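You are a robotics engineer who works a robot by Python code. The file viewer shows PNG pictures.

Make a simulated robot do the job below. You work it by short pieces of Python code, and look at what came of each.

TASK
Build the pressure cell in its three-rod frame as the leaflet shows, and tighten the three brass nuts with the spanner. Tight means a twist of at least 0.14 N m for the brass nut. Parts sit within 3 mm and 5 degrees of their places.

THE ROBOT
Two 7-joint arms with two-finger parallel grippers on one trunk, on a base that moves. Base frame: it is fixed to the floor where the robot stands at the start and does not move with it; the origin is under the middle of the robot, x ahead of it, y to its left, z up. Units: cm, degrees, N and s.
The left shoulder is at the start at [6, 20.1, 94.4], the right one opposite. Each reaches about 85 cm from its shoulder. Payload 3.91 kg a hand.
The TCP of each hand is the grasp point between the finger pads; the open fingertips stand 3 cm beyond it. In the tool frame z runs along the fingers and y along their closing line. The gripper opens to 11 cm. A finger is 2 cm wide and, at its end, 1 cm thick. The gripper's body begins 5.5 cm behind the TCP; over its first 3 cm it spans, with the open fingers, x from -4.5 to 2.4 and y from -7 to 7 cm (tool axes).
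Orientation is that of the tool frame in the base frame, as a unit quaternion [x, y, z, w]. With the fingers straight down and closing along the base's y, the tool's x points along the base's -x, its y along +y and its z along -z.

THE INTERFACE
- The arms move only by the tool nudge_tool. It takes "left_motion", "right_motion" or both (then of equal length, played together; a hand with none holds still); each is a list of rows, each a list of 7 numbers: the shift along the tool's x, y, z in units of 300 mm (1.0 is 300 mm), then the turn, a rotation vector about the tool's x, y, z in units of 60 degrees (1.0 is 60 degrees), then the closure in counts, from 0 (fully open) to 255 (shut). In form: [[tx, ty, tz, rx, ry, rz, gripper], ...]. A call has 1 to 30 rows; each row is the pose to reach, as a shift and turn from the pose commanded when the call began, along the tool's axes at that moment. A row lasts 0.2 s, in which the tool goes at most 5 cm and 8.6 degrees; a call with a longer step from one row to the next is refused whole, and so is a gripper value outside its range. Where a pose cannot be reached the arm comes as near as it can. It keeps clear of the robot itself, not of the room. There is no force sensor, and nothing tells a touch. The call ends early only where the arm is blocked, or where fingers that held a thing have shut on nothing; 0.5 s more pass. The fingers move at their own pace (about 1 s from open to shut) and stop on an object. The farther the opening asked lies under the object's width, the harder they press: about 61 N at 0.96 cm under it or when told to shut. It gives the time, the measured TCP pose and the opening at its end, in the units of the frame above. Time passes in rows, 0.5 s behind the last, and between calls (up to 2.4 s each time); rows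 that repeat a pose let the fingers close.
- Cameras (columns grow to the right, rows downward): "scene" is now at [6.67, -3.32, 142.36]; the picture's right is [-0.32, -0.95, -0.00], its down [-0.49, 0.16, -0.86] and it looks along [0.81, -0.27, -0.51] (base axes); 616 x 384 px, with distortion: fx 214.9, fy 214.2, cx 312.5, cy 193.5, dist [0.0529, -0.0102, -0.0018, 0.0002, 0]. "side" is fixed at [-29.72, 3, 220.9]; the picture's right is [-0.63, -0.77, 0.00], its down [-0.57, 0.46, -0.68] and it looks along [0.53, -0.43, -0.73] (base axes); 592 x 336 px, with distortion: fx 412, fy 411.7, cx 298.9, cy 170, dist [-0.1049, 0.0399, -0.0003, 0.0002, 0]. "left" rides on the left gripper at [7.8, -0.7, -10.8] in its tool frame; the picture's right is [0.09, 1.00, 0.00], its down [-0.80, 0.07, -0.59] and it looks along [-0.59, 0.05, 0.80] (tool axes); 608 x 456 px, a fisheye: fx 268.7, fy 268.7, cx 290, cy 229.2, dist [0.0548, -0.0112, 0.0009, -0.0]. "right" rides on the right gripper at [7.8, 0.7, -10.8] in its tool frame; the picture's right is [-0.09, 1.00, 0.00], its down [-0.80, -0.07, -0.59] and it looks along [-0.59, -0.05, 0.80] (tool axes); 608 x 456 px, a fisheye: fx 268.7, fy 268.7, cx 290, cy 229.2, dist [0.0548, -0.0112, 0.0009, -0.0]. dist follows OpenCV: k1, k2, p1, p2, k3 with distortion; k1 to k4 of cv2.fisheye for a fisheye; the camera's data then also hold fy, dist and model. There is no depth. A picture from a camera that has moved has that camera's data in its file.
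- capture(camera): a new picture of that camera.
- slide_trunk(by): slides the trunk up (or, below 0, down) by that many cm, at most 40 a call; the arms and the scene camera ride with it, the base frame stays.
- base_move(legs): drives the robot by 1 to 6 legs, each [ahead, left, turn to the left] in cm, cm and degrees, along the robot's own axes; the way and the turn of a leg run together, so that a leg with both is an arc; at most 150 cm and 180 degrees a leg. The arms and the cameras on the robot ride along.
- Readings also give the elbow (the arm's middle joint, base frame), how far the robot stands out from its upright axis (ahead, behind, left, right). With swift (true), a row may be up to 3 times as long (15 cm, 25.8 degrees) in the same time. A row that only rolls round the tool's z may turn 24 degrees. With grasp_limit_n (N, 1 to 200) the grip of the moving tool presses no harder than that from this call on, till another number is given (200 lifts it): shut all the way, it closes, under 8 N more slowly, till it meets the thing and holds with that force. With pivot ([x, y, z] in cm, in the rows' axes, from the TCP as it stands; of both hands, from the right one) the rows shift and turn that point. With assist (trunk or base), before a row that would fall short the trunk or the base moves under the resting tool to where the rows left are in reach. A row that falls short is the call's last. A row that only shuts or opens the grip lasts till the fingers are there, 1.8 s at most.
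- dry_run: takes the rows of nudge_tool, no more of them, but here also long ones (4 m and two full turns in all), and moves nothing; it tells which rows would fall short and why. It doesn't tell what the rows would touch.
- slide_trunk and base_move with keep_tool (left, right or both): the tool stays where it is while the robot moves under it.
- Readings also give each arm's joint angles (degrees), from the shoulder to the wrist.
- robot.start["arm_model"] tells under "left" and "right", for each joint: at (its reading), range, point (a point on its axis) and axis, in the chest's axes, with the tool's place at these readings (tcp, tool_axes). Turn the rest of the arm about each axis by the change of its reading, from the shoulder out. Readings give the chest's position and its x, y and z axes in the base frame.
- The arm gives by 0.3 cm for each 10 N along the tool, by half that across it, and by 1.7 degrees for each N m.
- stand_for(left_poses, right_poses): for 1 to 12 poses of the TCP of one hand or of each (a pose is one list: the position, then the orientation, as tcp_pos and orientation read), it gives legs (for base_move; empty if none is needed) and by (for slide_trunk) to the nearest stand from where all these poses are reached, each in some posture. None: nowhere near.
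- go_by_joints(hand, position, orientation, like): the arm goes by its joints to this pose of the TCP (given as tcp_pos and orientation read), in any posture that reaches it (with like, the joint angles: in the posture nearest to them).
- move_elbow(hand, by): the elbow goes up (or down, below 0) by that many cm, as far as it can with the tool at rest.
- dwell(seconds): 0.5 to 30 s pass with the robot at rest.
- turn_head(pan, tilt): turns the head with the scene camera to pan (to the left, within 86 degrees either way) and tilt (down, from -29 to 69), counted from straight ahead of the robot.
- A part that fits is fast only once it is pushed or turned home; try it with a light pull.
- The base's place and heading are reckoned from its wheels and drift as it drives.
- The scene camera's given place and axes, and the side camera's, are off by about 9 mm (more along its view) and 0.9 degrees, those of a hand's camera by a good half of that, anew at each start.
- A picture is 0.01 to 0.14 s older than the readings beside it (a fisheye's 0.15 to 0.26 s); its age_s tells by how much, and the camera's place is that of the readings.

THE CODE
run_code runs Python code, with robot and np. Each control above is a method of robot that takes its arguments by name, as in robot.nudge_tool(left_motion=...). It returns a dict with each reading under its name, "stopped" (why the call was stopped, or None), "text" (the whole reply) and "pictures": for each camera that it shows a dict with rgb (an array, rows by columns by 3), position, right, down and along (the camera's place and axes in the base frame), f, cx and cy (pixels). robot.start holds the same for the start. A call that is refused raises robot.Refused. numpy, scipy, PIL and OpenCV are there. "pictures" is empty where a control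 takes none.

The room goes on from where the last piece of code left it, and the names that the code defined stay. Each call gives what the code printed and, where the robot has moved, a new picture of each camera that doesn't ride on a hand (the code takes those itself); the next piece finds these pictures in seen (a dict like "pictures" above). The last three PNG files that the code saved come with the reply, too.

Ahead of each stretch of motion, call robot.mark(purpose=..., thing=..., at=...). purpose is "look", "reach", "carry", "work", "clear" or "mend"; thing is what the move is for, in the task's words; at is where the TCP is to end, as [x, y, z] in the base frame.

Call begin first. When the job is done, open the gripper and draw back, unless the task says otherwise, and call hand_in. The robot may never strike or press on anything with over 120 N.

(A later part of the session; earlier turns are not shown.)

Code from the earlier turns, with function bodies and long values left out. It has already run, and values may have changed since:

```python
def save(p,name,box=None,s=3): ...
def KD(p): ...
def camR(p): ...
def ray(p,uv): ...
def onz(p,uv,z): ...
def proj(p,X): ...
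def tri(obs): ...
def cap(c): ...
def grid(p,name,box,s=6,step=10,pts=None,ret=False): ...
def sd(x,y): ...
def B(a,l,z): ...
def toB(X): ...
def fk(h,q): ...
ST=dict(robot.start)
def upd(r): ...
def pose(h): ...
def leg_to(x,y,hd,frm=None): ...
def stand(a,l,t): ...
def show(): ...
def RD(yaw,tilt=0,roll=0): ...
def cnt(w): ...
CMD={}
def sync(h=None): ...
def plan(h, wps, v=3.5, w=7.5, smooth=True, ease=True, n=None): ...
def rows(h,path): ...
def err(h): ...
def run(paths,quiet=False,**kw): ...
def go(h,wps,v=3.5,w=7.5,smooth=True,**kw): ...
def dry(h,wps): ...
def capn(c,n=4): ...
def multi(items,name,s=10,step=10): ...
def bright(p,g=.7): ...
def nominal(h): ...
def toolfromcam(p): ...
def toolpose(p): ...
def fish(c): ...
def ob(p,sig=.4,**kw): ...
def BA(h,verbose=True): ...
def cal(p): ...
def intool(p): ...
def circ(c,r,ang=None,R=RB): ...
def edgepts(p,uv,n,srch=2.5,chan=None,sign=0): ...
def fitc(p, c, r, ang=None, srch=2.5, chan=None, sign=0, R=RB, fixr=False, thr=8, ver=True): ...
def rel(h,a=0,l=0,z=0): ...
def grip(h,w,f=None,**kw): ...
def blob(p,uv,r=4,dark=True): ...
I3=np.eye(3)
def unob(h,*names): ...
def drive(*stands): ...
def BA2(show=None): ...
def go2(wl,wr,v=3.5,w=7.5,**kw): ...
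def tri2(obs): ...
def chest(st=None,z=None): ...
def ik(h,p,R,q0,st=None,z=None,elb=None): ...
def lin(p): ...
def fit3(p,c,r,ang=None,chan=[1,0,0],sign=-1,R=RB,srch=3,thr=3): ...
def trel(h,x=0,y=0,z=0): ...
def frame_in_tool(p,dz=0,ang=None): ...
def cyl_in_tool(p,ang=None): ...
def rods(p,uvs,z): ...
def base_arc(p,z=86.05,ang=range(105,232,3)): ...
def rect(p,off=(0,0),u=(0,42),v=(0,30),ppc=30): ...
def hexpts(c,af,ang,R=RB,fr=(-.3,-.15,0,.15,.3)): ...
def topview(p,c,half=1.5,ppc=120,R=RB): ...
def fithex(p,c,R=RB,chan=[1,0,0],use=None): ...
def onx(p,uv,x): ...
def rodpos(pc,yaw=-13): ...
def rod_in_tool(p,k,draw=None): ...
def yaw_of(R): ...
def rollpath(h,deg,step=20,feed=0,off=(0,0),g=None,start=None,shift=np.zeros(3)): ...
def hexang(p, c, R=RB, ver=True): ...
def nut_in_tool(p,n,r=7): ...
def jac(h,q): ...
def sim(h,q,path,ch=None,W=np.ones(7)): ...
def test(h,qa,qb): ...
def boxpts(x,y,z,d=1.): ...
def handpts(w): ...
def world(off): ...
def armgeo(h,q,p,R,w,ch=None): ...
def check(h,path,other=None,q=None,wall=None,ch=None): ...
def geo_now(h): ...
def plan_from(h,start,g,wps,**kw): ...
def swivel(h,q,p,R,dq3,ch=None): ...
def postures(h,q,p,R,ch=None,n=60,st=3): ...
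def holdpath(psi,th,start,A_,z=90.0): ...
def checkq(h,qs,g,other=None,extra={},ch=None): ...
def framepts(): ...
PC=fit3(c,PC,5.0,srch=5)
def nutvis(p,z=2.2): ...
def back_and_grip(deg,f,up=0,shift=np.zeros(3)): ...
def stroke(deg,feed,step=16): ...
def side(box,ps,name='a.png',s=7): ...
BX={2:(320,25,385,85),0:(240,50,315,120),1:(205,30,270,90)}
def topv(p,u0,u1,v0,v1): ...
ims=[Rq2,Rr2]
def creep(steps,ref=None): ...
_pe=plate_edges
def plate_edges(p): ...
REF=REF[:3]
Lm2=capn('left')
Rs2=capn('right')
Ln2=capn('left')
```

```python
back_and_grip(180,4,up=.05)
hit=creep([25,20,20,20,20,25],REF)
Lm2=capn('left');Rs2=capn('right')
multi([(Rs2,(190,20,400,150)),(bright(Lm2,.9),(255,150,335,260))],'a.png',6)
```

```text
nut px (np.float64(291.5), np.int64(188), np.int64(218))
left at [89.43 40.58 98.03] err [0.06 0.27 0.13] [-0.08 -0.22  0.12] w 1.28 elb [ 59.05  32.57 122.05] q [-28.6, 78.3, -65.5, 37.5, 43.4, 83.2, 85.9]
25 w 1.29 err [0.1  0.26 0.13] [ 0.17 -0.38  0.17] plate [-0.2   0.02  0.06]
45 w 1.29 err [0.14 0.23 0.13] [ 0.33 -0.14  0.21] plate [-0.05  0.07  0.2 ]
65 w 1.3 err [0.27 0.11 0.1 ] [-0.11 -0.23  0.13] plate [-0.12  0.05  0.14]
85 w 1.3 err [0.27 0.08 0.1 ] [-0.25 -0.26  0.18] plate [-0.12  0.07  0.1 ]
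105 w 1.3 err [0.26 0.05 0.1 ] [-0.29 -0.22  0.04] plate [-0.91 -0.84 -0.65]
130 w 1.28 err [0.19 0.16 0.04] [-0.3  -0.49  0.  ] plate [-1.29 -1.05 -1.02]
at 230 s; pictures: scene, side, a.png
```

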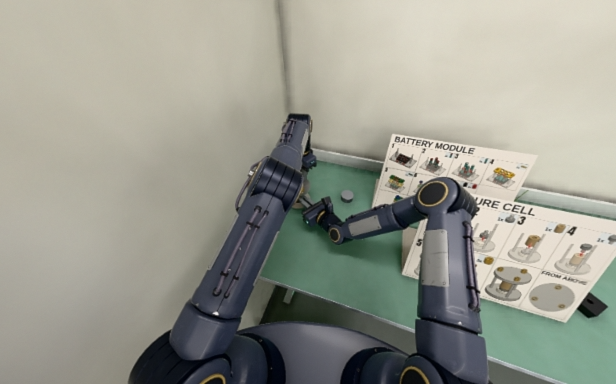

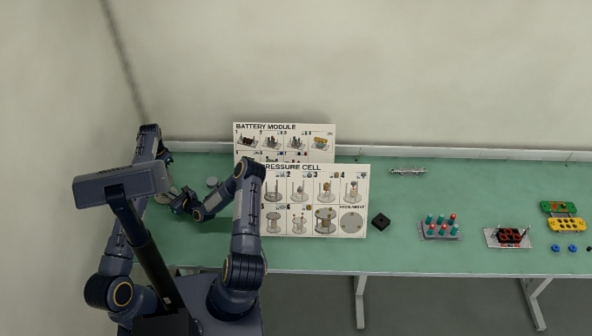

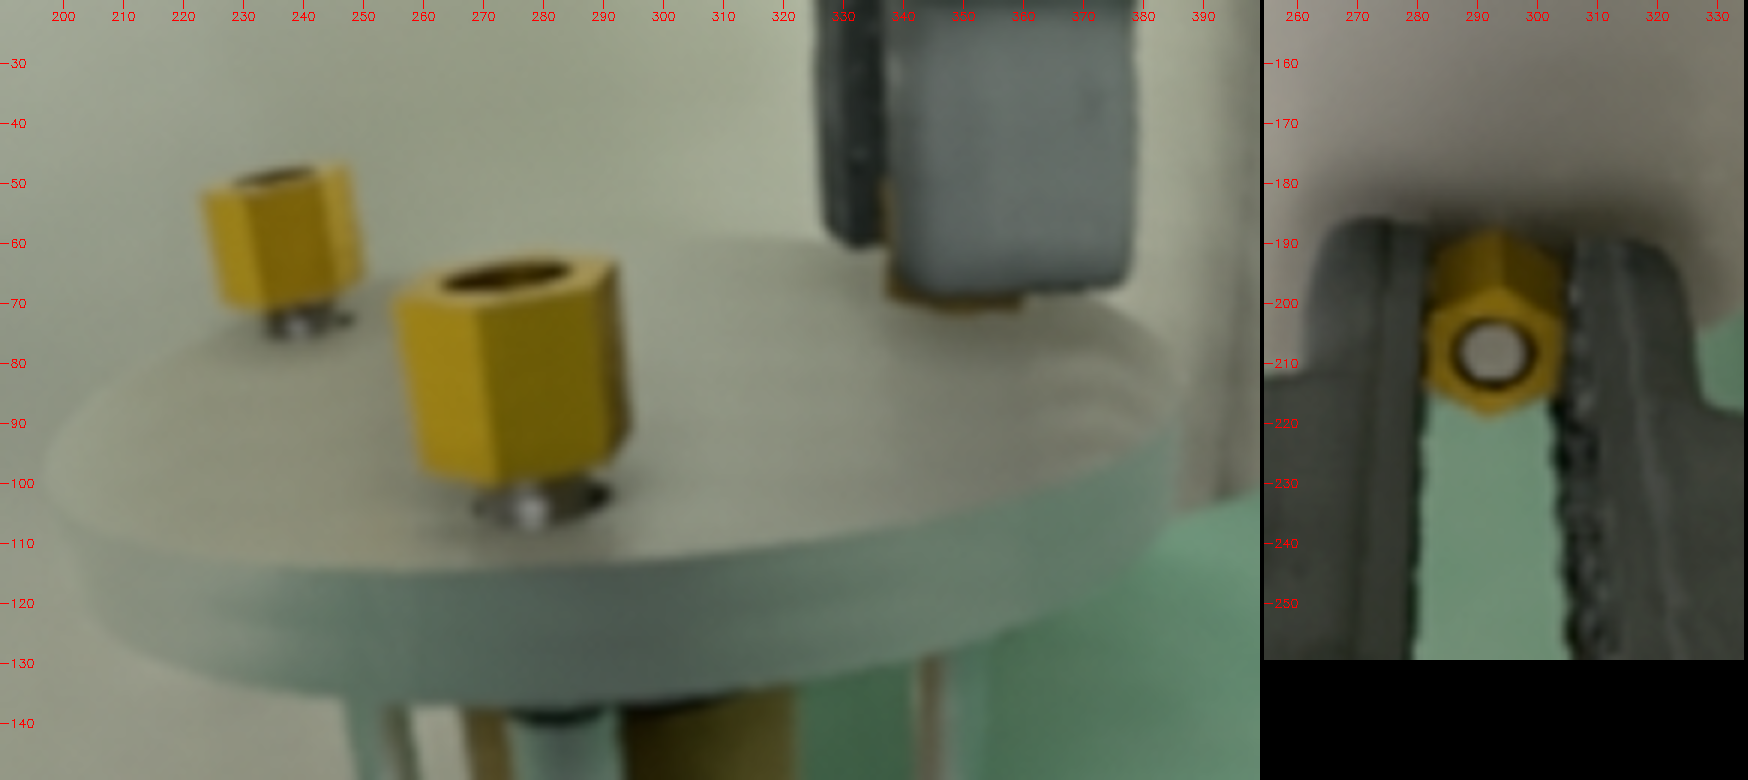

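```python
grip('left',2.5,quiet=True);Lo2=capn('left');c=cal(Lo2);pc=fit3(c,PC,5.0,srch=5);t,R=toolpose(Lo2)
CC=CMD['left'][0].copy();print('cmd',toB(CC),'yaw',yaw_of(CMD['left'][1]),'plate',toB(pc),'tcp',toB(t))
NP=[]
for k,q in enumerate(rodpos(pc,-14.5)):
    q[2]=pc[2]+(1.2 if k==2 else 1.62);NP.append(hexang(c,q)[0])
print([np.linalg.norm((NP[i]-NP[i-1])[:2]).round(2) for i in range(3)])
multi([(bright(Lo2,.9),(130,30,370,250),proj(c,np.array(NP)))],'a.png',4)
pA=np.r_[(CC+NP[0]-NP[2])[:2],98.3]
pa=[(CC+[0,0,1.2],CMD['left'][1],2.5),(CC+[0,0,2.2],CMD['left'][1],2.5)]
pa+=rollpath('left',-190,8,start=pa[-1][:2],g=2.5,shift=pA-CC);pa+=[(pA,pa[-1][1],2.5)]
check('left',pa+rollpath('left',300,15,.5,start=pa[-1][:2],g=2.5),geo_now('right'))
```

```text
cmd [89.36 40.31 97.86] yaw -30.000000000000018 plate [85.9  41.33 94.41] tcp [89.44 40.49 97.8 ]
hexT [83.22 38.62 96.03] normal 10.8 af 1.34
hexT [84.76 45.01 96.03] normal 8.9 af 1.35
hexT [89.51 40.48 95.61] normal 0.4 af 1.36
[np.float64(6.56), np.float64(6.58), np.float64(6.57)]
{'o_fing': (3.4, 'fing', 41), 'o_body': (4.5, 'fing', 41), 'o_cam': (2.1, 'body', 42), 'wall': (6.2, 'cam', 42)}
  q end [ -25.31   58.2   -23.01   62.83   -0.26   65.5  -138.93] min [ -44.   58.  -79.   35.   -0.   66. -139.] max [-25.  78. -23.  63.  55.  84. 135.] elbow [ 54.69  38.98 131.23]
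at 231 s; pictures: scene, side, a.png
```

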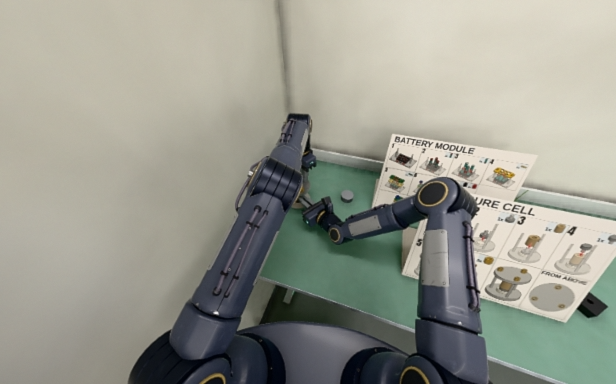

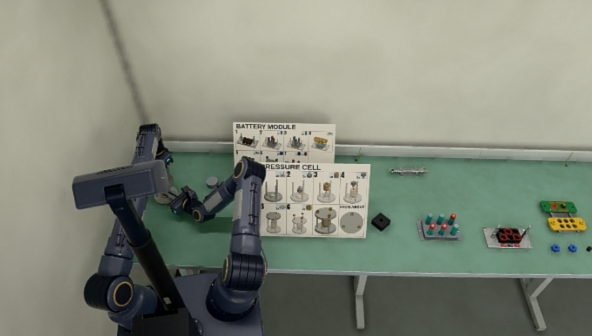

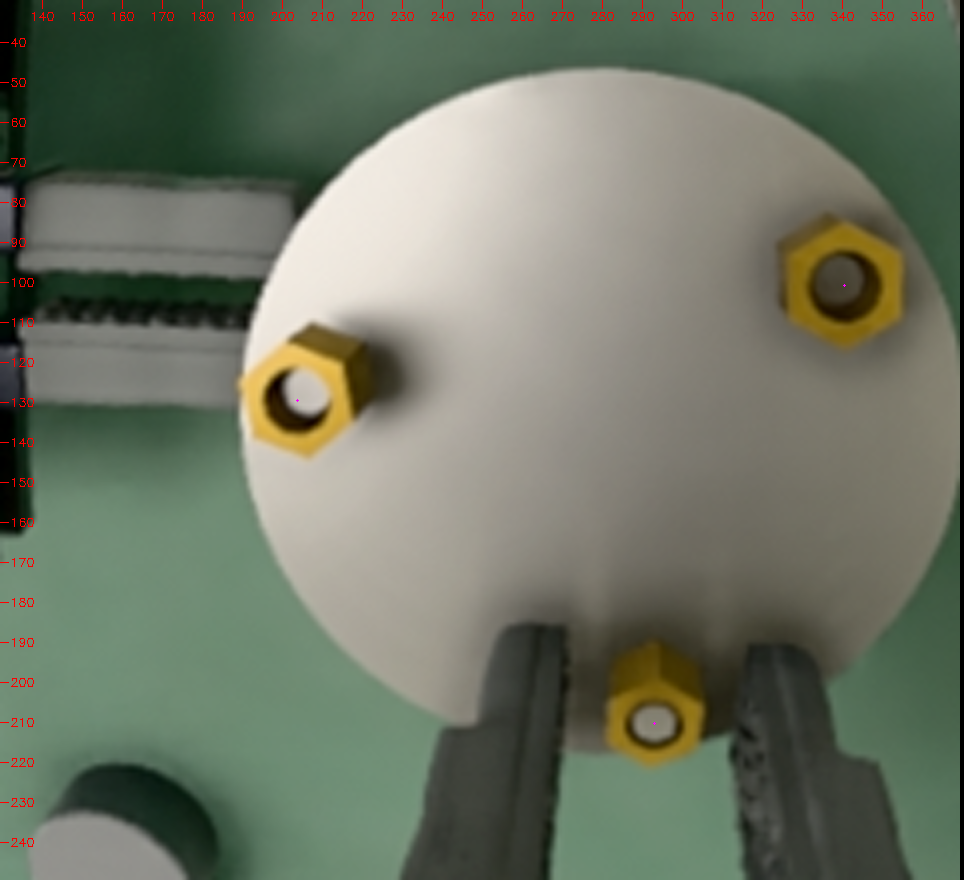

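```python
def to_nut(pN,yaw):
    p0,R0=CMD['left'];dy=(yaw-yaw_of(R0))%360;zt=max(p0[2],pN[2])+1.7
    for step in (19,8.3):
        pa=[(np.r_[p0[:2],zt-.7],R0,2.5),(np.r_[p0[:2],zt],R0,2.5)]
        pa+=rollpath('left',-dy,step,start=pa[-1][:2],g=2.5,shift=np.r_[(pN-p0)[:2],0]);R=pa[-1][1];pa+=[(pN+[0,0,.8],R,2.5),(pN+[0,0,.2],R,2.5),(pN,R,2.5)]
        try: run({'left':pa});break
        except robot.Refused as e: print(e)
robot.mark(purpose='work',thing='second brass nut',at=(pA-[0,0,.4]).tolist())
to_nut(pA,160.8)
Lp2=capn('left');print(nutvis(Lp2));hexang(intool(Lp2),np.array([0,0,2.25]),I3)
Ru2=capn('right');multi([(Ru2,(190,20,400,150)),(bright(Lp2,.9),(255,150,335,260))],'a.png',6)
```

```text
row 3 steps farther than a row can; nothing moved
left at [83.09 38.61 98.35] err [0.02 0.16 0.05] [-0.02  0.11  0.14] w 2.46 elb [ 54.89  25.39 124.47] q [-43.9, 78.6, -78.7, 63.0, 55.4, 79.8, 135.0]
(np.float64(294.5), np.int64(185), np.int64(217))
hexT [0.21 0.04 2.25] normal 33.0 af 1.42
at 237 s; pictures: scene, side, a.png
```

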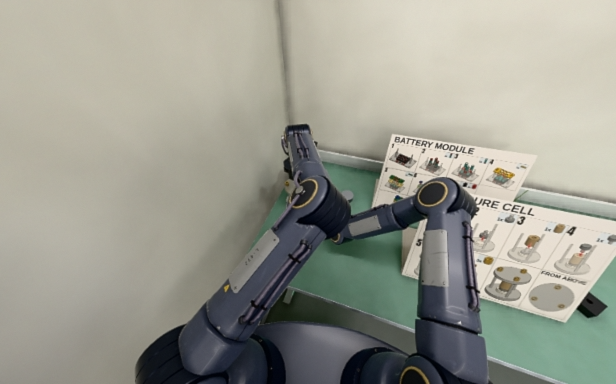

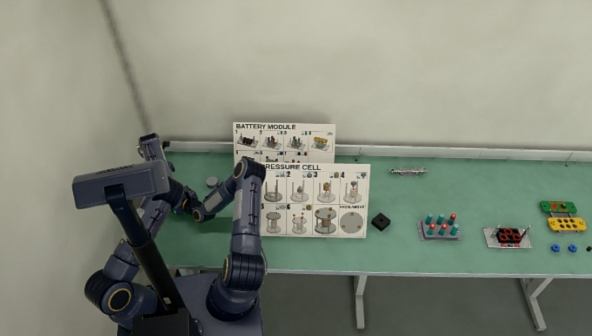

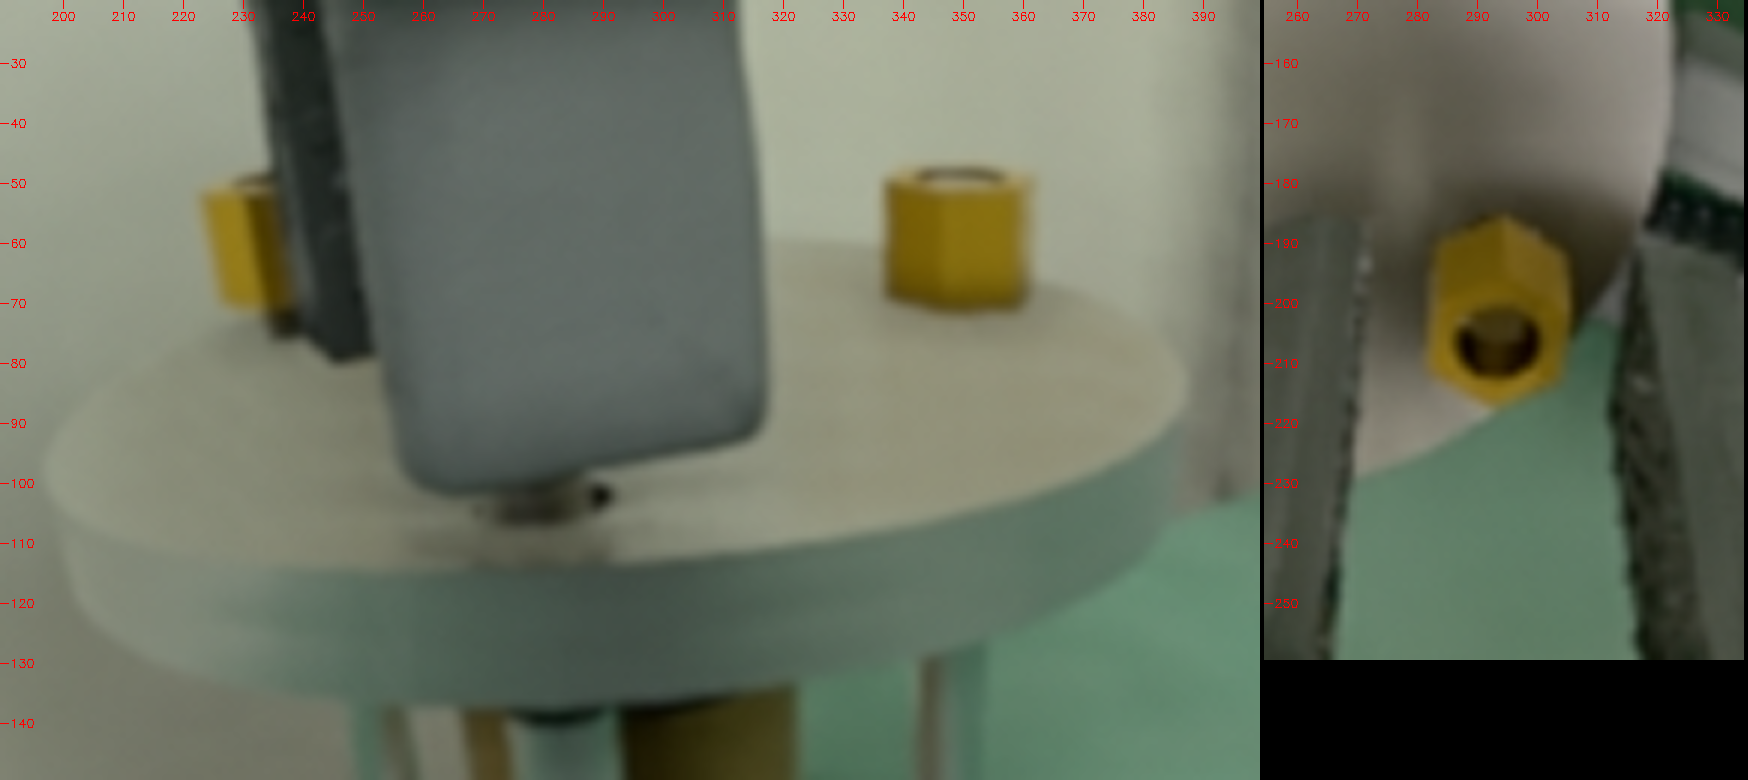

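```python
p=trel('left',.08,.02,.1);R=RD(159.5)
run({'left':[(p,R,2.0),(p,R,0)]},grasp_limit_n=8)
stroke(300,.1);grip('left',2.5)
imsA=[Rs2,capn('right')];Lq2=capn('left');print(nutvis(Lq2))
print([topv(p,274,284,60,112) for p in imsA],plate_edges(imsA[-1])-REF)
multi([(imsA[-1],(190,20,400,150)),(bright(Lq2,.9),(255,150,335,260))],'a.png',6)
```

```text
left at [83.13 38.43 98.32] err [-0.02  0.03  0.12] [ 0.02 -0.11 -0.05] w 1.28 elb [ 55.03  25.26 124.48] q [-44.0, 78.5, -78.4, 63.1, 55.3, 79.2, 133.6]
left at [83.05 38.5  98.17] err [-0.09  0.09  0.07] [-0.17 -0.15 -0.36] w 1.28 elb [ 54.39  39.11 131.91] q [-25.7, 57.6, -22.9, 63.2, -0.3, 65.5, -139.6]
left at [83.08 38.44 98.06] err [-0.06  0.04 -0.04] [-0.32  0.03  0.1 ] w 2.48 elb [ 54.39  39.11 131.91] q [-25.7, 57.8, -23.0, 63.0, -0.1, 65.5, -139.1]
(np.float64(294.0), np.int64(189), np.int64(222))
[[np.float64(66.97), np.float64(63.6)], [np.float64(69.43), np.float64(66.05)]] [-3.9  -0.85 -0.65]
at 243 s; pictures: scene, side, a.png
```

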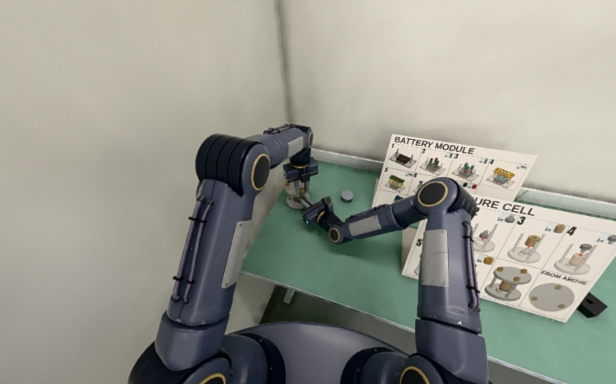

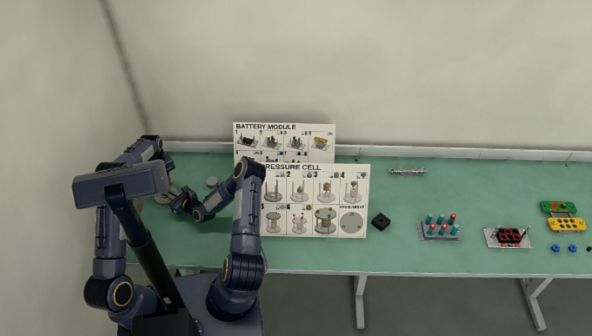

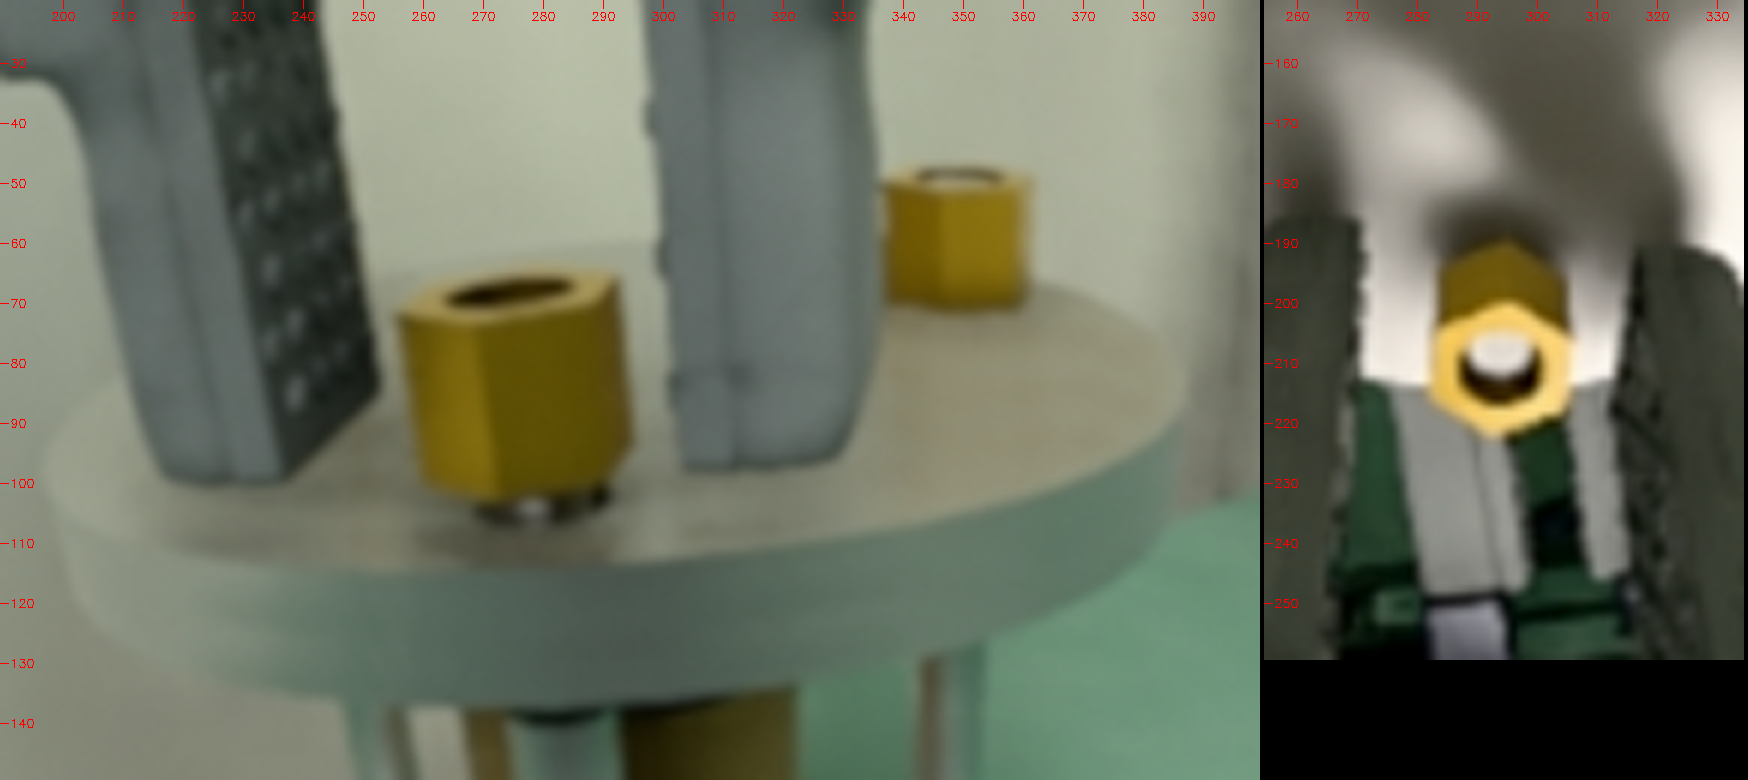

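```python
for i in range(2):
    back_and_grip(300,8,up=.02);stroke(300,.1);grip('left',2.5,quiet=True);imsA.append(capn('right'))
Lq2=capn('left');print(nutvis(Lq2))
print([topv(p,274,284,60,112) for p in imsA],plate_edges(imsA[-1])-REF)
multi([(imsA[-1],(190,20,400,150)),(bright(Lq2,.9),(255,150,335,260))],'a.png',6)
```

```text
nut px (np.float64(294.5), np.int64(189), np.int64(221))
left at [83.12 38.58 98.13] err [-0.03  0.18  0.01] [0.11 0.02 0.11] w 1.29 elb [ 54.98  25.45 124.56] q [-43.8, 78.3, -77.9, 62.9, 54.6, 79.2, 134.0]
left at [83.12 38.45 98.  ] err [-0.02  0.05 -0.02] [-0.32  0.03 -0.36] w 1.29 elb [ 54.17  39.2  131.69] q [-25.7, 57.8, -23.0, 63.1, 0.0, 65.5, -139.8]
nut px (np.float64(293.165), np.int64(189), np.int64(222))
left at [83.23 38.45 98.02] err [ 0.08  0.05 -0.02] [-0.23 -0.04  0.01] w 1.29 elb [ 55.11  25.44 124.41] q [-43.8, 78.6, -78.2, 62.9, 55.2, 79.2, 133.8]
left at [83.1  38.5  97.86] err [-0.05  0.09 -0.08] [-0.17 -0.15 -0.25] w 1.29 elb [ 54.44  39.   131.46] q [-26.4, 58.1, -24.6, 63.3, 1.3, 65.1, -140.4]
(np.float64(294.5), np.int64(192), np.int64(224))
[[np.float64(66.97), np.float64(63.6)], [np.float64(69.43), np.float64(66.05)], [np.float64(72.1), np.float64(68.79)], [np.float64(74.8), np.float64(71.13)]] [-5.1   0.2  -2.57]
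at 265 s; pictures: scene, side, a.png
```

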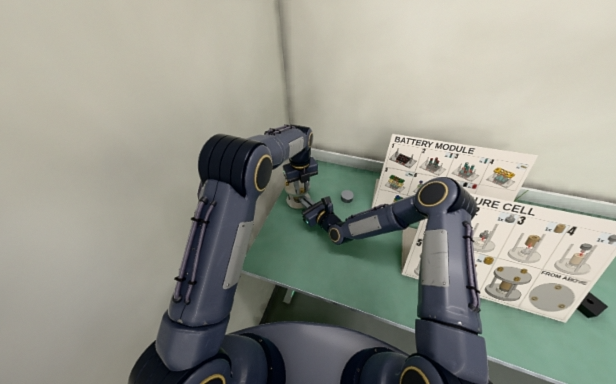

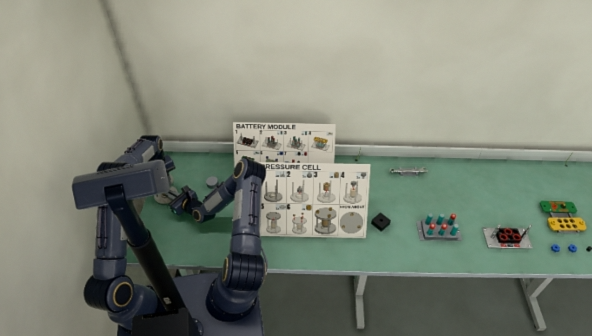

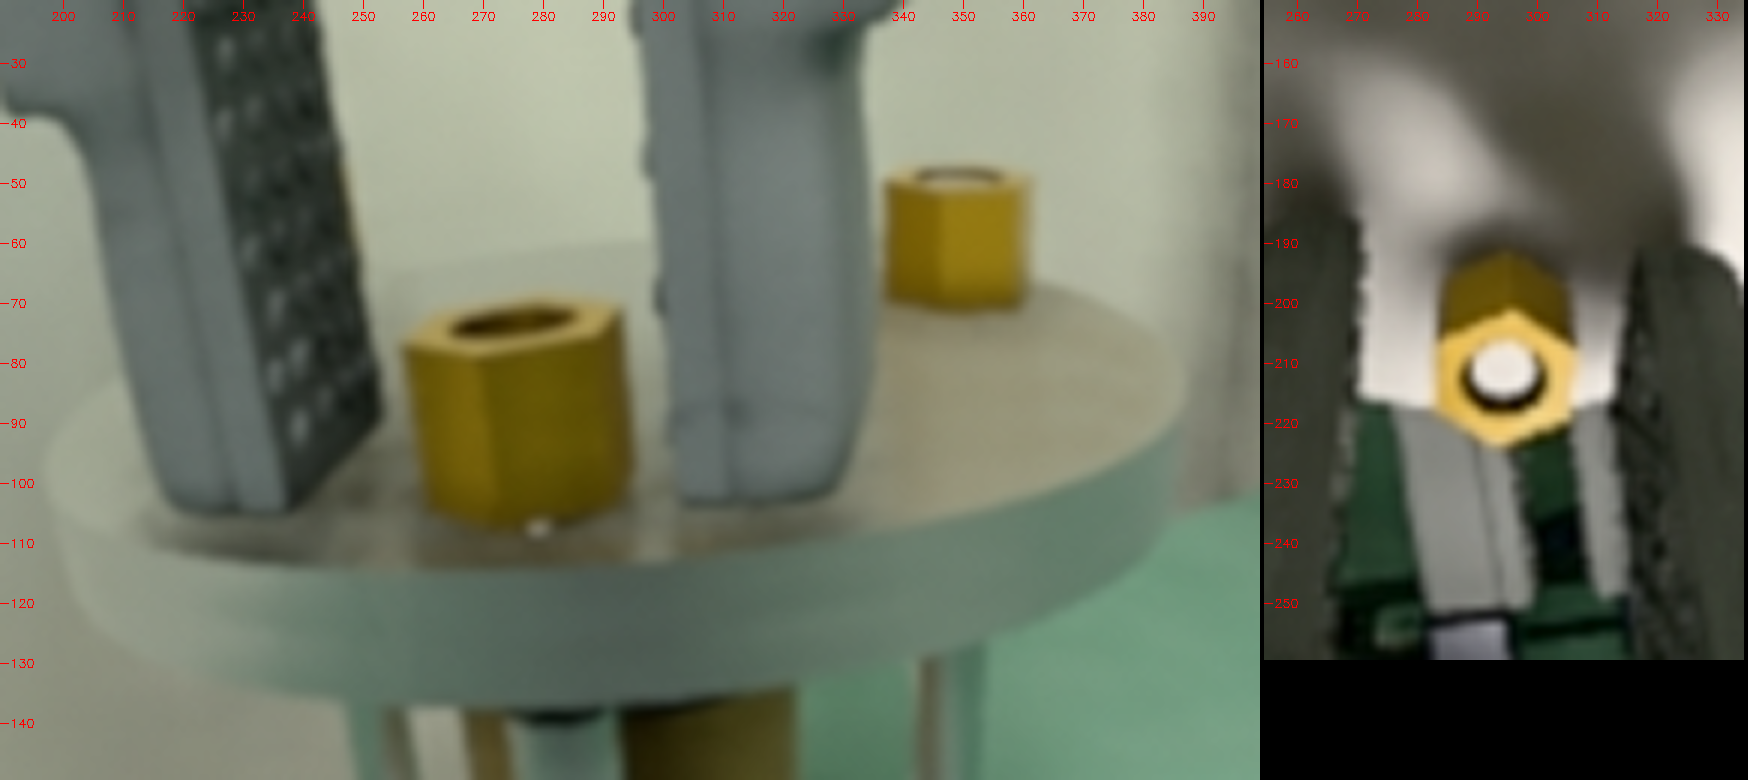

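```python
def plate_edges(p):
    out=[]
    for u,v,s_ in((228,133,.25),(335,131,-.2),(365,121,-.45)):
        e,s=edgepts(p,np.array([[u+k,v+s_*k] for k in range(-5,6)],float),np.array([[0,1.]]*11),4,[0,1,-.5],1);out.append(round(float(np.mean(e[:,1])),2))
    return np.array(out)
REF=plate_edges(ims[0]);print(REF,[plate_edges(p)-REF for p in [ims[-1]]+imsA])
def creep(steps,wmax=1.325):
    tot=0
    for d in steps:
        run({'left':rollpath('left',d,14,d/360*.125)},quiet=True);tot+=d;r=capn('right',2)
        print(tot,'w',ST['left_width'],'err',*err('left'),'plate',plate_edges(r)-REF)
        if ST['left_width']>wmax: return True
    return False
back_and_grip(300,4,up=.05);creep([210,45,45]);Lq2=capn('left');imsA.append(capn('right'))
multi([(imsA[-1],(190,20,400,150)),(bright(Lq2,.9),(255,150,335,260))],'a.png',6)
```

```text
[134.18 132.33 122.58] [array([ 0.08, -1.57,  1.18]), array([-0.78,  0.36, -1.23]), array([-0.93, -1.71, -0.91]), array([-0.4 , -1.8 , -0.71]), array([-0.69, -1.49, -0.56])]
nut px (np.float64(297.0), np.int64(188), np.int64(220))
left at [83.09 38.55 98.05] err [-0.05  0.14  0.06] [0.   0.   0.11] w 1.29 elb [ 55.32  25.27 124.24] q [-43.8, 78.8, -78.4, 62.8, 55.3, 79.4, 134.1]
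210 w 1.3 err [-0.1   0.08 -0.04] [-0.34  0.03 -0.41] plate [-0.74 -1.23 -0.62]
255 w 1.3 err [-0.1   0.09 -0.03] [-0.2   0.1   0.03] plate [-1.07 -1.27 -0.63]
300 w 1.3 err [-0.09  0.09 -0.04] [-0.24  0.1  -0.36] plate [ 0.19 -1.19 -0.21]
at 276 s; pictures: scene, side, a.png
```

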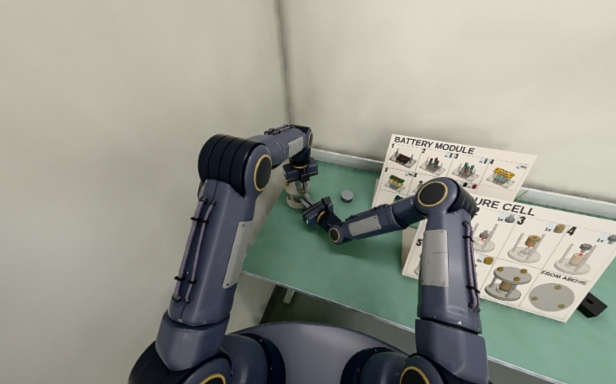

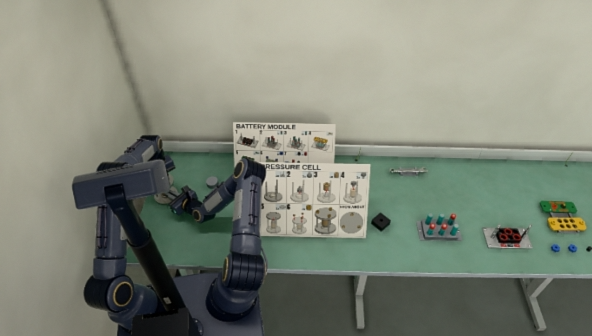

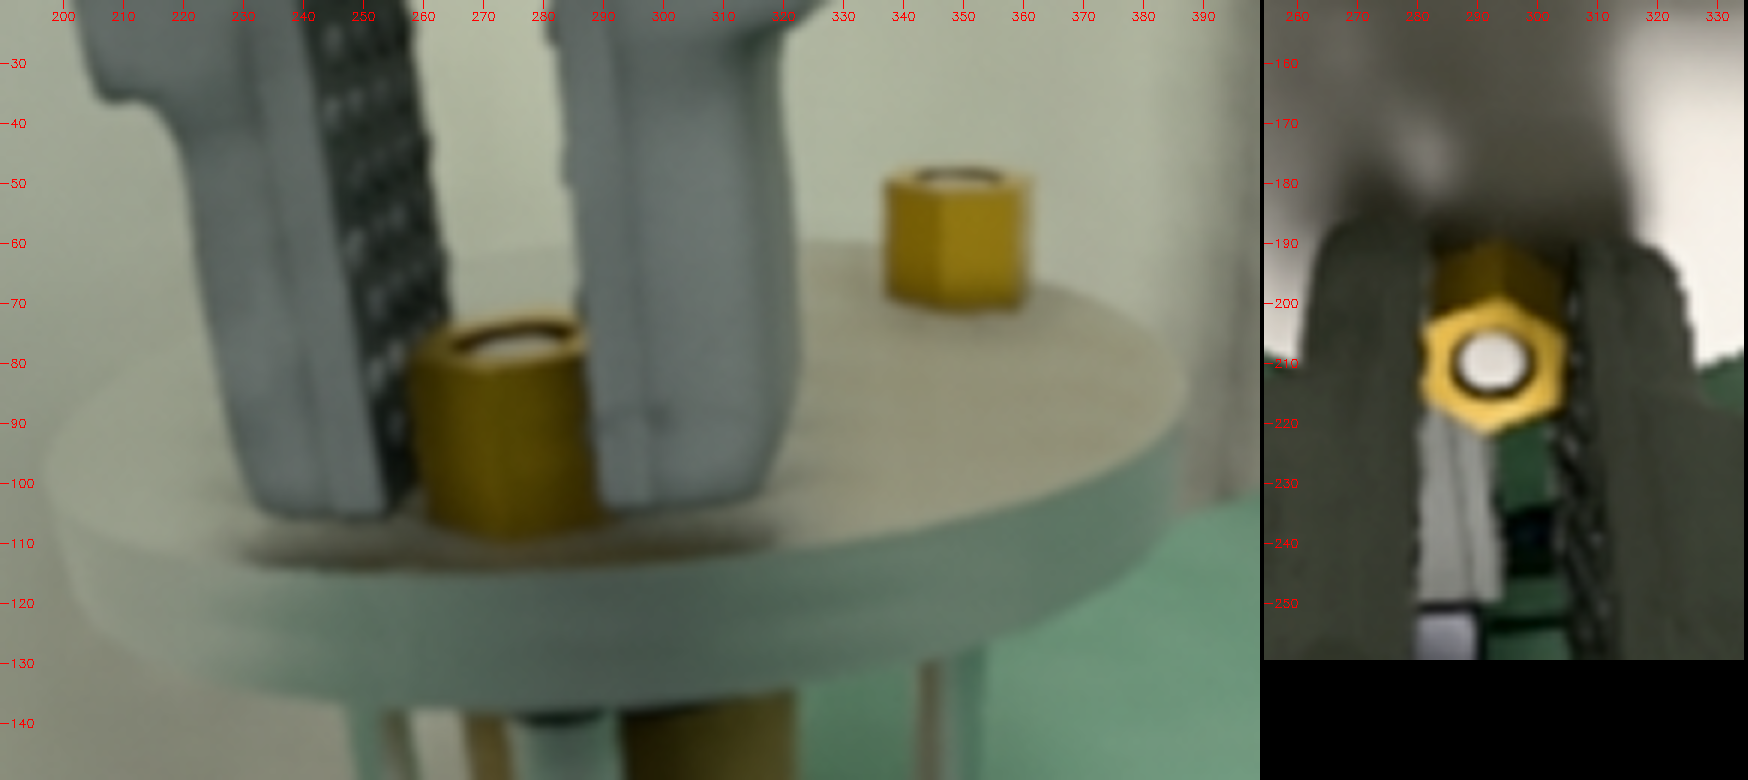

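```python
grip('left',2.5,quiet=True)
pB=np.r_[(CC+NP[1]-NP[2])[:2],98.2]+B(.04,-.02,0)
robot.mark(purpose='work',thing='first brass nut',at=(pB-[0,0,.3]).tolist())
p0,R0=CMD['left'];zt=99.9
pa=rollpath('left',-239.5,22,g=2.5);pa+=plan_from('left',pa[-1][:2],2.5,[(np.r_[p0[:2],zt],RD(110),None),(np.r_[pB[:2],zt],RD(150),None),(pB,RD(159),None)],v=1.0,w=8)
check('left',pa+rollpath('left',180,15,.5,start=pa[-1][:2],g=2.5),geo_now('right'));print([toB(q[0]).round(1).tolist() for q in pa[10:]])
run({'left':pa})
Lp2=capn('left');print(nutvis(Lp2));hexang(intool(Lp2),np.array([0,0,2.25]),I3)
Ru2=capn('right');multi([(Ru2,(190,20,400,150)),(bright(Lp2,.9),(255,150,335,260))],'a.png',6)
```

```text
{'o_fing': (3.4, 'fing', 5), 'o_body': (4.5, 'fing', 3), 'o_cam': (2.1, 'body', 2), 'wall': (3.3, 'body', 23)}
  q end [-28.8   66.62 -51.73  56.48  27.57  71.46 -39.83] min [ -43.   59.  -79.   56.    6.   66. -121.] max [-28.  78. -29.  63.  55.  82. 130.] elbow [ 56.65  35.28 128.11]
[[83.1, 38.4, 97.9], [83.1, 38.4, 98.5], [83.2, 38.4, 99.4], [83.3, 38.9, 99.9], [83.5, 39.8, 99.9], [83.7, 40.7, 99.9], [83.9, 41.7, 99.9], [84.1, 42.6, 99.9], [84.4, 43.5, 99.9], [84.6, 44.4, 99.8], [84.7, 44.8, 99.3], [84.7, 44.8, 98.6], [84.7, 44.8, 98.2]]
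left at [84.65 45.08 98.05] err [-0.01  0.25 -0.15] [-0.09 -0.13  0.1 ] w 2.46 elb [ 57.51  29.6  123.69] q [-35.2, 77.9, -79.5, 57.0, 55.4, 80.9, 129.3]
(np.float64(291.5), np.int64(190), np.int64(222))
hexT [-0.2  -0.02  2.25] normal 27.8 af 1.42
at 283 s; pictures: scene, side, a.png
```

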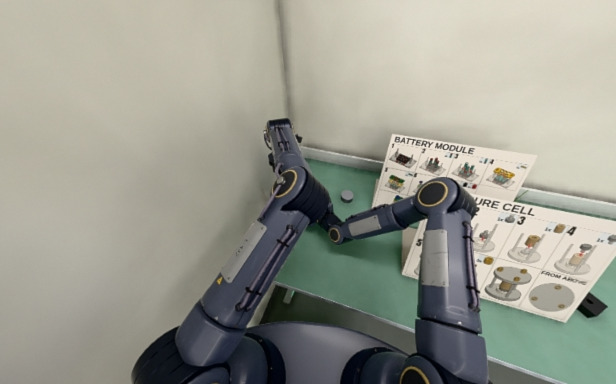

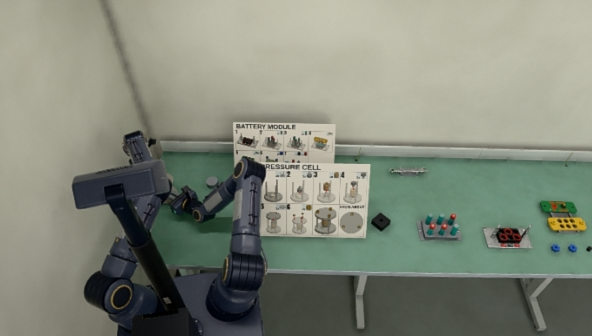

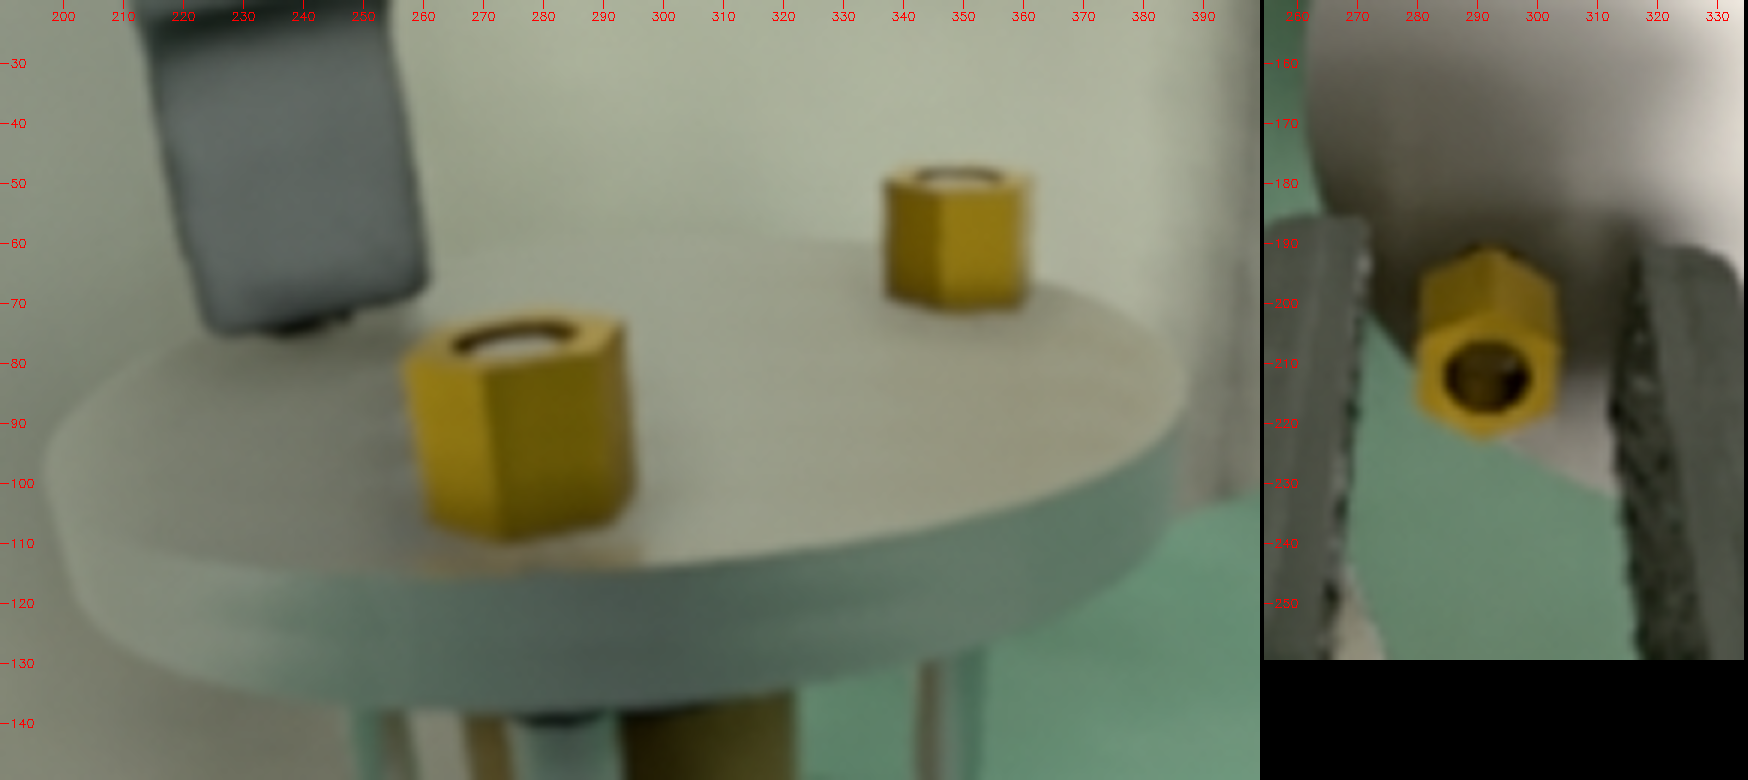

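```python
import inspect
show()
```

```text
base [26.2  18.36] 11.0 chest z 110.35 t 282.7
left tcp [84.65 45.08 98.05] w 2.46 x [0.934, -0.357, 0.003] z [0.002, -0.002, -1.0] elb [ 57.51  29.6  123.69] q [-35.2, 77.9, -79.5, 57.0, 55.4, 80.9, 129.3]
right tcp [82.14 36.86 90.38] w 0.76 x [0.103, 0.142, 0.984] z [0.578, 0.797, -0.176] elb [ 68.79   0.77 118.03] q [5.1, 74.3, 19.8, 97.1, -33.0, -47.9, 152.2]
at 283 s; pictures: none, as the robot has not moved
```

```python
p=capn('left',2);r=capn('right',2)
print(nutvis(p), toB(CMD['left'][0]), yaw_of(CMD['left'][1]))
multi([(p,(250,160,340,260)),(r,(190,20,400,150))],'a.png',5,20)
print(plate_edges(r)-REF)
```

```text
(np.float64(291.5), np.int64(190), np.int64(222)) [84.65 44.83 98.2 ] 159.0
[ 0.05 -0.62  0.43]
at 283 s; pictures: a.png
```

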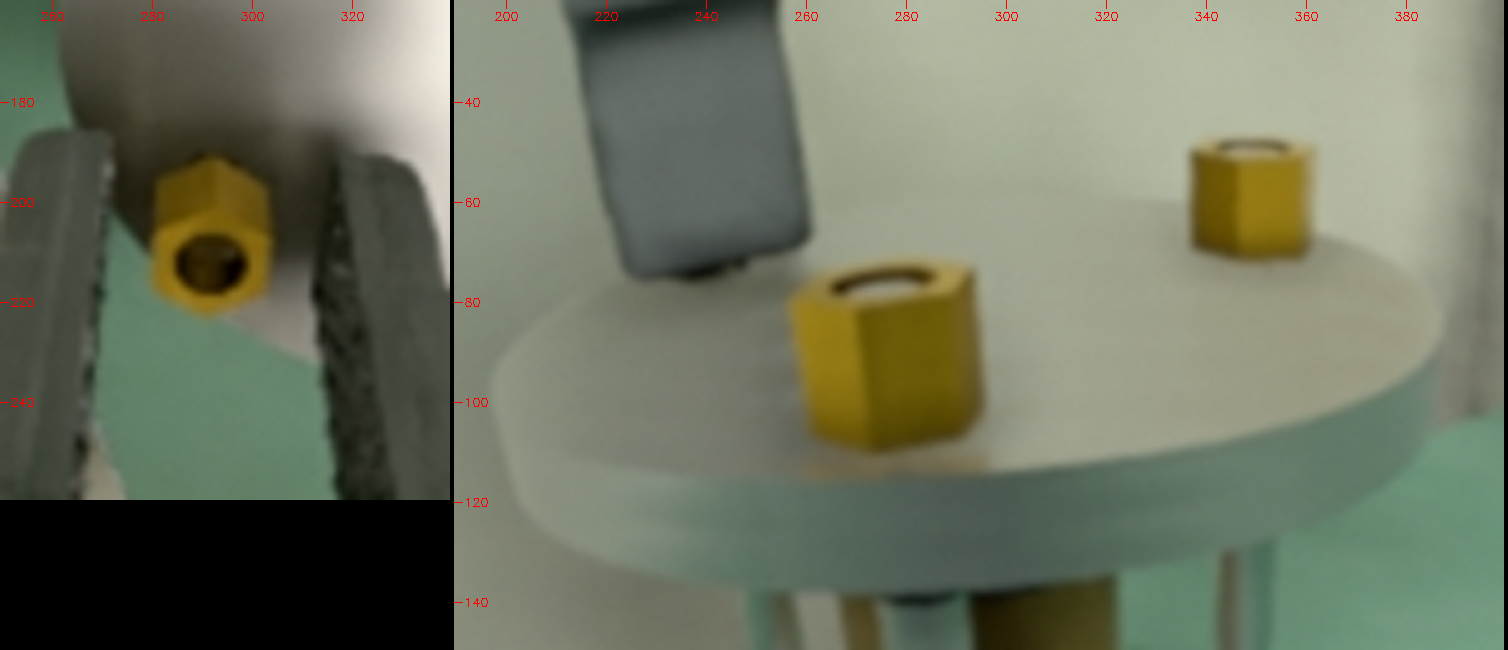

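```python
robot.mark(purpose='work',thing='first brass nut',at=[float(x) for x in CMD['left'][0]-[0,0,.35]])
grip('left',0,8)
stroke(180,.05)
TB=360
p=back_and_grip(180,8)
stroke(180,.05);TB+=180
r=capn('right',2);p2=capn('left',2)
multi([(p,(250,160,340,260)),(p2,(250,160,340,260)),(r,(190,20,300,120))],'a.png',5,20)
print(plate_edges(r)-REF)
```

```text
left at [84.71 44.87 98.15] err [ 0.06  0.04 -0.05] [-0.21 -0.15  0.1 ] w 1.26 elb [ 57.51  29.6  123.69] q [-35.1, 77.8, -79.4, 56.8, 55.3, 81.0, 129.4]
left at [84.59 44.97 98.16] err [-0.06  0.15  0.01] [-0.25  0.07 -0.22] w 1.26 elb [ 56.36  35.79 128.71] q [-29.0, 65.7, -50.9, 56.7, 26.5, 71.7, -39.5]
nut px (np.float64(289.905), np.int64(190), np.int64(222))
left at [84.75 44.96 98.16] err [0.1  0.13 0.01] [-0.09 -0.13  0.1 ] w 1.44 elb [ 57.11  29.82 123.73] q [-35.1, 77.7, -79.2, 56.9, 55.0, 80.9, 129.6]
left at [84.7  44.94 98.13] err [0.05 0.11 0.03] [-0.25  0.07  0.1 ] w 1.44 elb [ 56.1   35.51 128.61] q [-29.1, 65.8, -51.2, 56.9, 26.9, 71.5, -39.4]
[-0.57 -0.77  0.13]
at 294 s; pictures: scene, side, a.png
```

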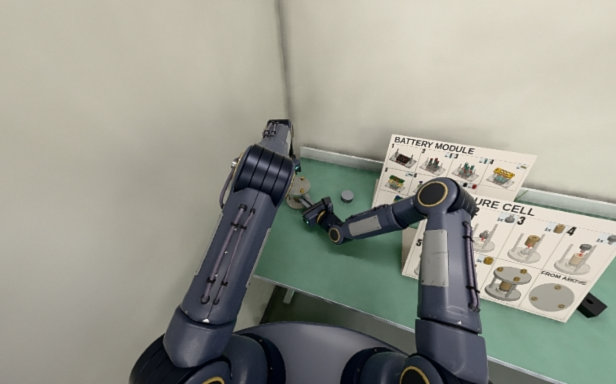

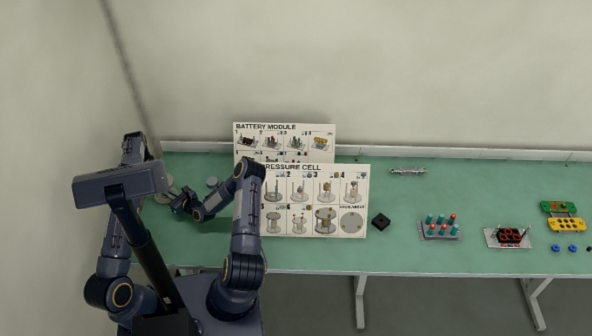

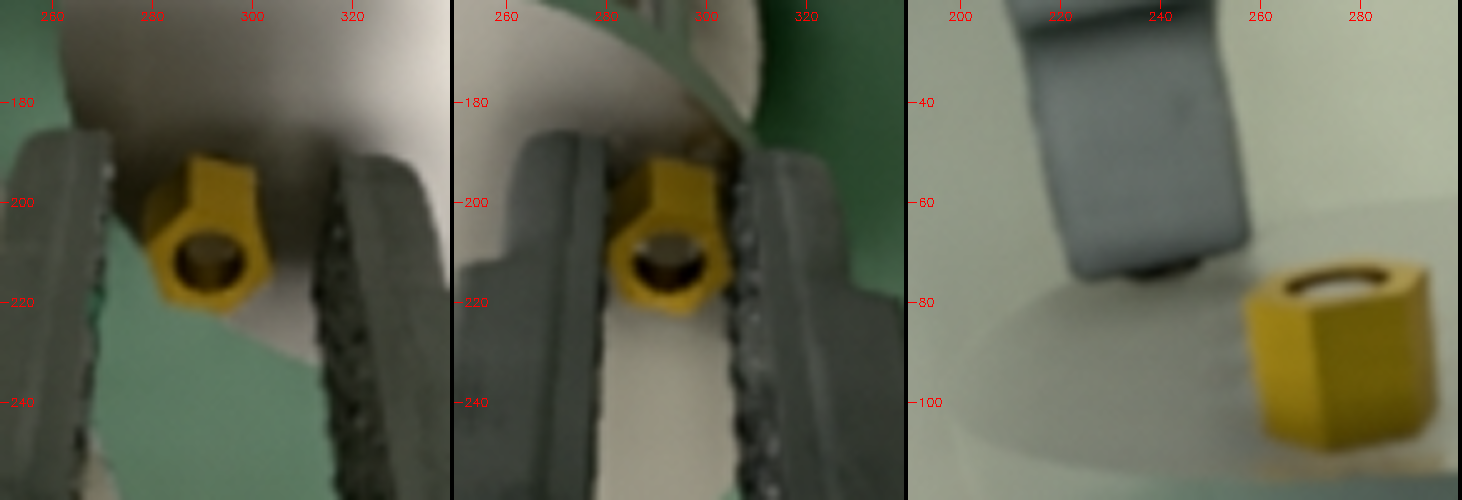

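```python
nB=B(84.72,44.95,95.85)
print(nut_in_tool(p,nB));print(nut_in_tool(p2,nB))
```

```text
hexT [84.49 45.08 95.85] normal 30.2 af 1.41
in tool [-0.19 -0.05  2.28] dyaw 21.2
(array([-0.19, -0.05,  2.28]), np.float64(21.16493704310102))
hexT [84.88 44.84 95.85] normal 29.3 af 1.42
in tool [-0.17  0.02  2.23] dyaw 20.2
(array([-0.17,  0.02,  2.23]), np.float64(20.21615779340094))
at 294 s; pictures: none, as the robot has not moved
```

```python
def back_and_grip(deg,f,up=0,shift=np.zeros(3)):
    pa=[(CMD['left'][0],CMD['left'][1],2.5)]+rollpath('left',-deg,22,-up,g=2.5,shift=shift);pa.append((pa[-1][0],pa[-1][1],2.5));run({'left':pa},quiet=True)
    p=capn('left',2);print('nut px',nutvis(p));grip('left',0,f);return p
TB-=21
p=back_and_grip(200,8);nut_in_tool(p,nB)
stroke(200,.06);TB+=200
p1=back_and_grip(180,8);nut_in_tool(p1,nB)
stroke(180,.06);TB+=180
r=capn('right',2);p2=capn('left',2)
multi([(p,(250,160,340,260)),(p1,(250,160,340,260)),(r,(190,20,300,120))],'a.png',5,20)
print(TB,plate_edges(r)-REF,toB(CMD['left'][0]))
```

```text
nut px (np.float64(288.5), np.int64(186), np.int64(221))
left at [84.75 44.96 98.14] err [0.09 0.14 0.04] [0.   0.   0.11] w 1.27 elb [ 57.71  29.33 122.96] q [-35.2, 79.1, -81.8, 56.6, 57.5, 82.4, 148.9]
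hexT [84.7  45.01 95.85] normal 0.8 af 1.66
in tool [ 0.08 -0.07  2.17] dyaw -28.3
left at [84.65 44.93 98.02] err [-0.    0.11 -0.02] [-0.02  0.11  0.19] w 1.27 elb [ 56.08  35.33 128.23] q [-29.3, 65.9, -51.4, 56.7, 26.8, 71.7, -39.2]
nut px (np.float64(290.5), np.int64(188), np.int64(220))
left at [84.66 44.86 98.04] err [ 0.01  0.04 -0.  ] [ 0.02 -0.11 -0.06] w 1.3 elb [ 57.57  29.49 123.52] q [-35.1, 77.8, -79.2, 57.0, 55.0, 80.9, 129.2]
hexT [84.67 45.01 95.85] normal 11.2 af 1.41
in tool [ 0.02 -0.04  2.1 ] dyaw 2.3
left at [84.75 44.91 97.9 ] err [ 0.09  0.09 -0.08] [-0.28 -0.4  -0.47] w 1.3 elb [ 56.13  35.3  128.16] q [-29.7, 66.1, -52.6, 57.3, 28.5, 71.3, -40.8]
899 [-0.91 -0.57 -0.08] [84.65 44.83 97.98]
at 310 s; pictures: scene, side, a.png
```

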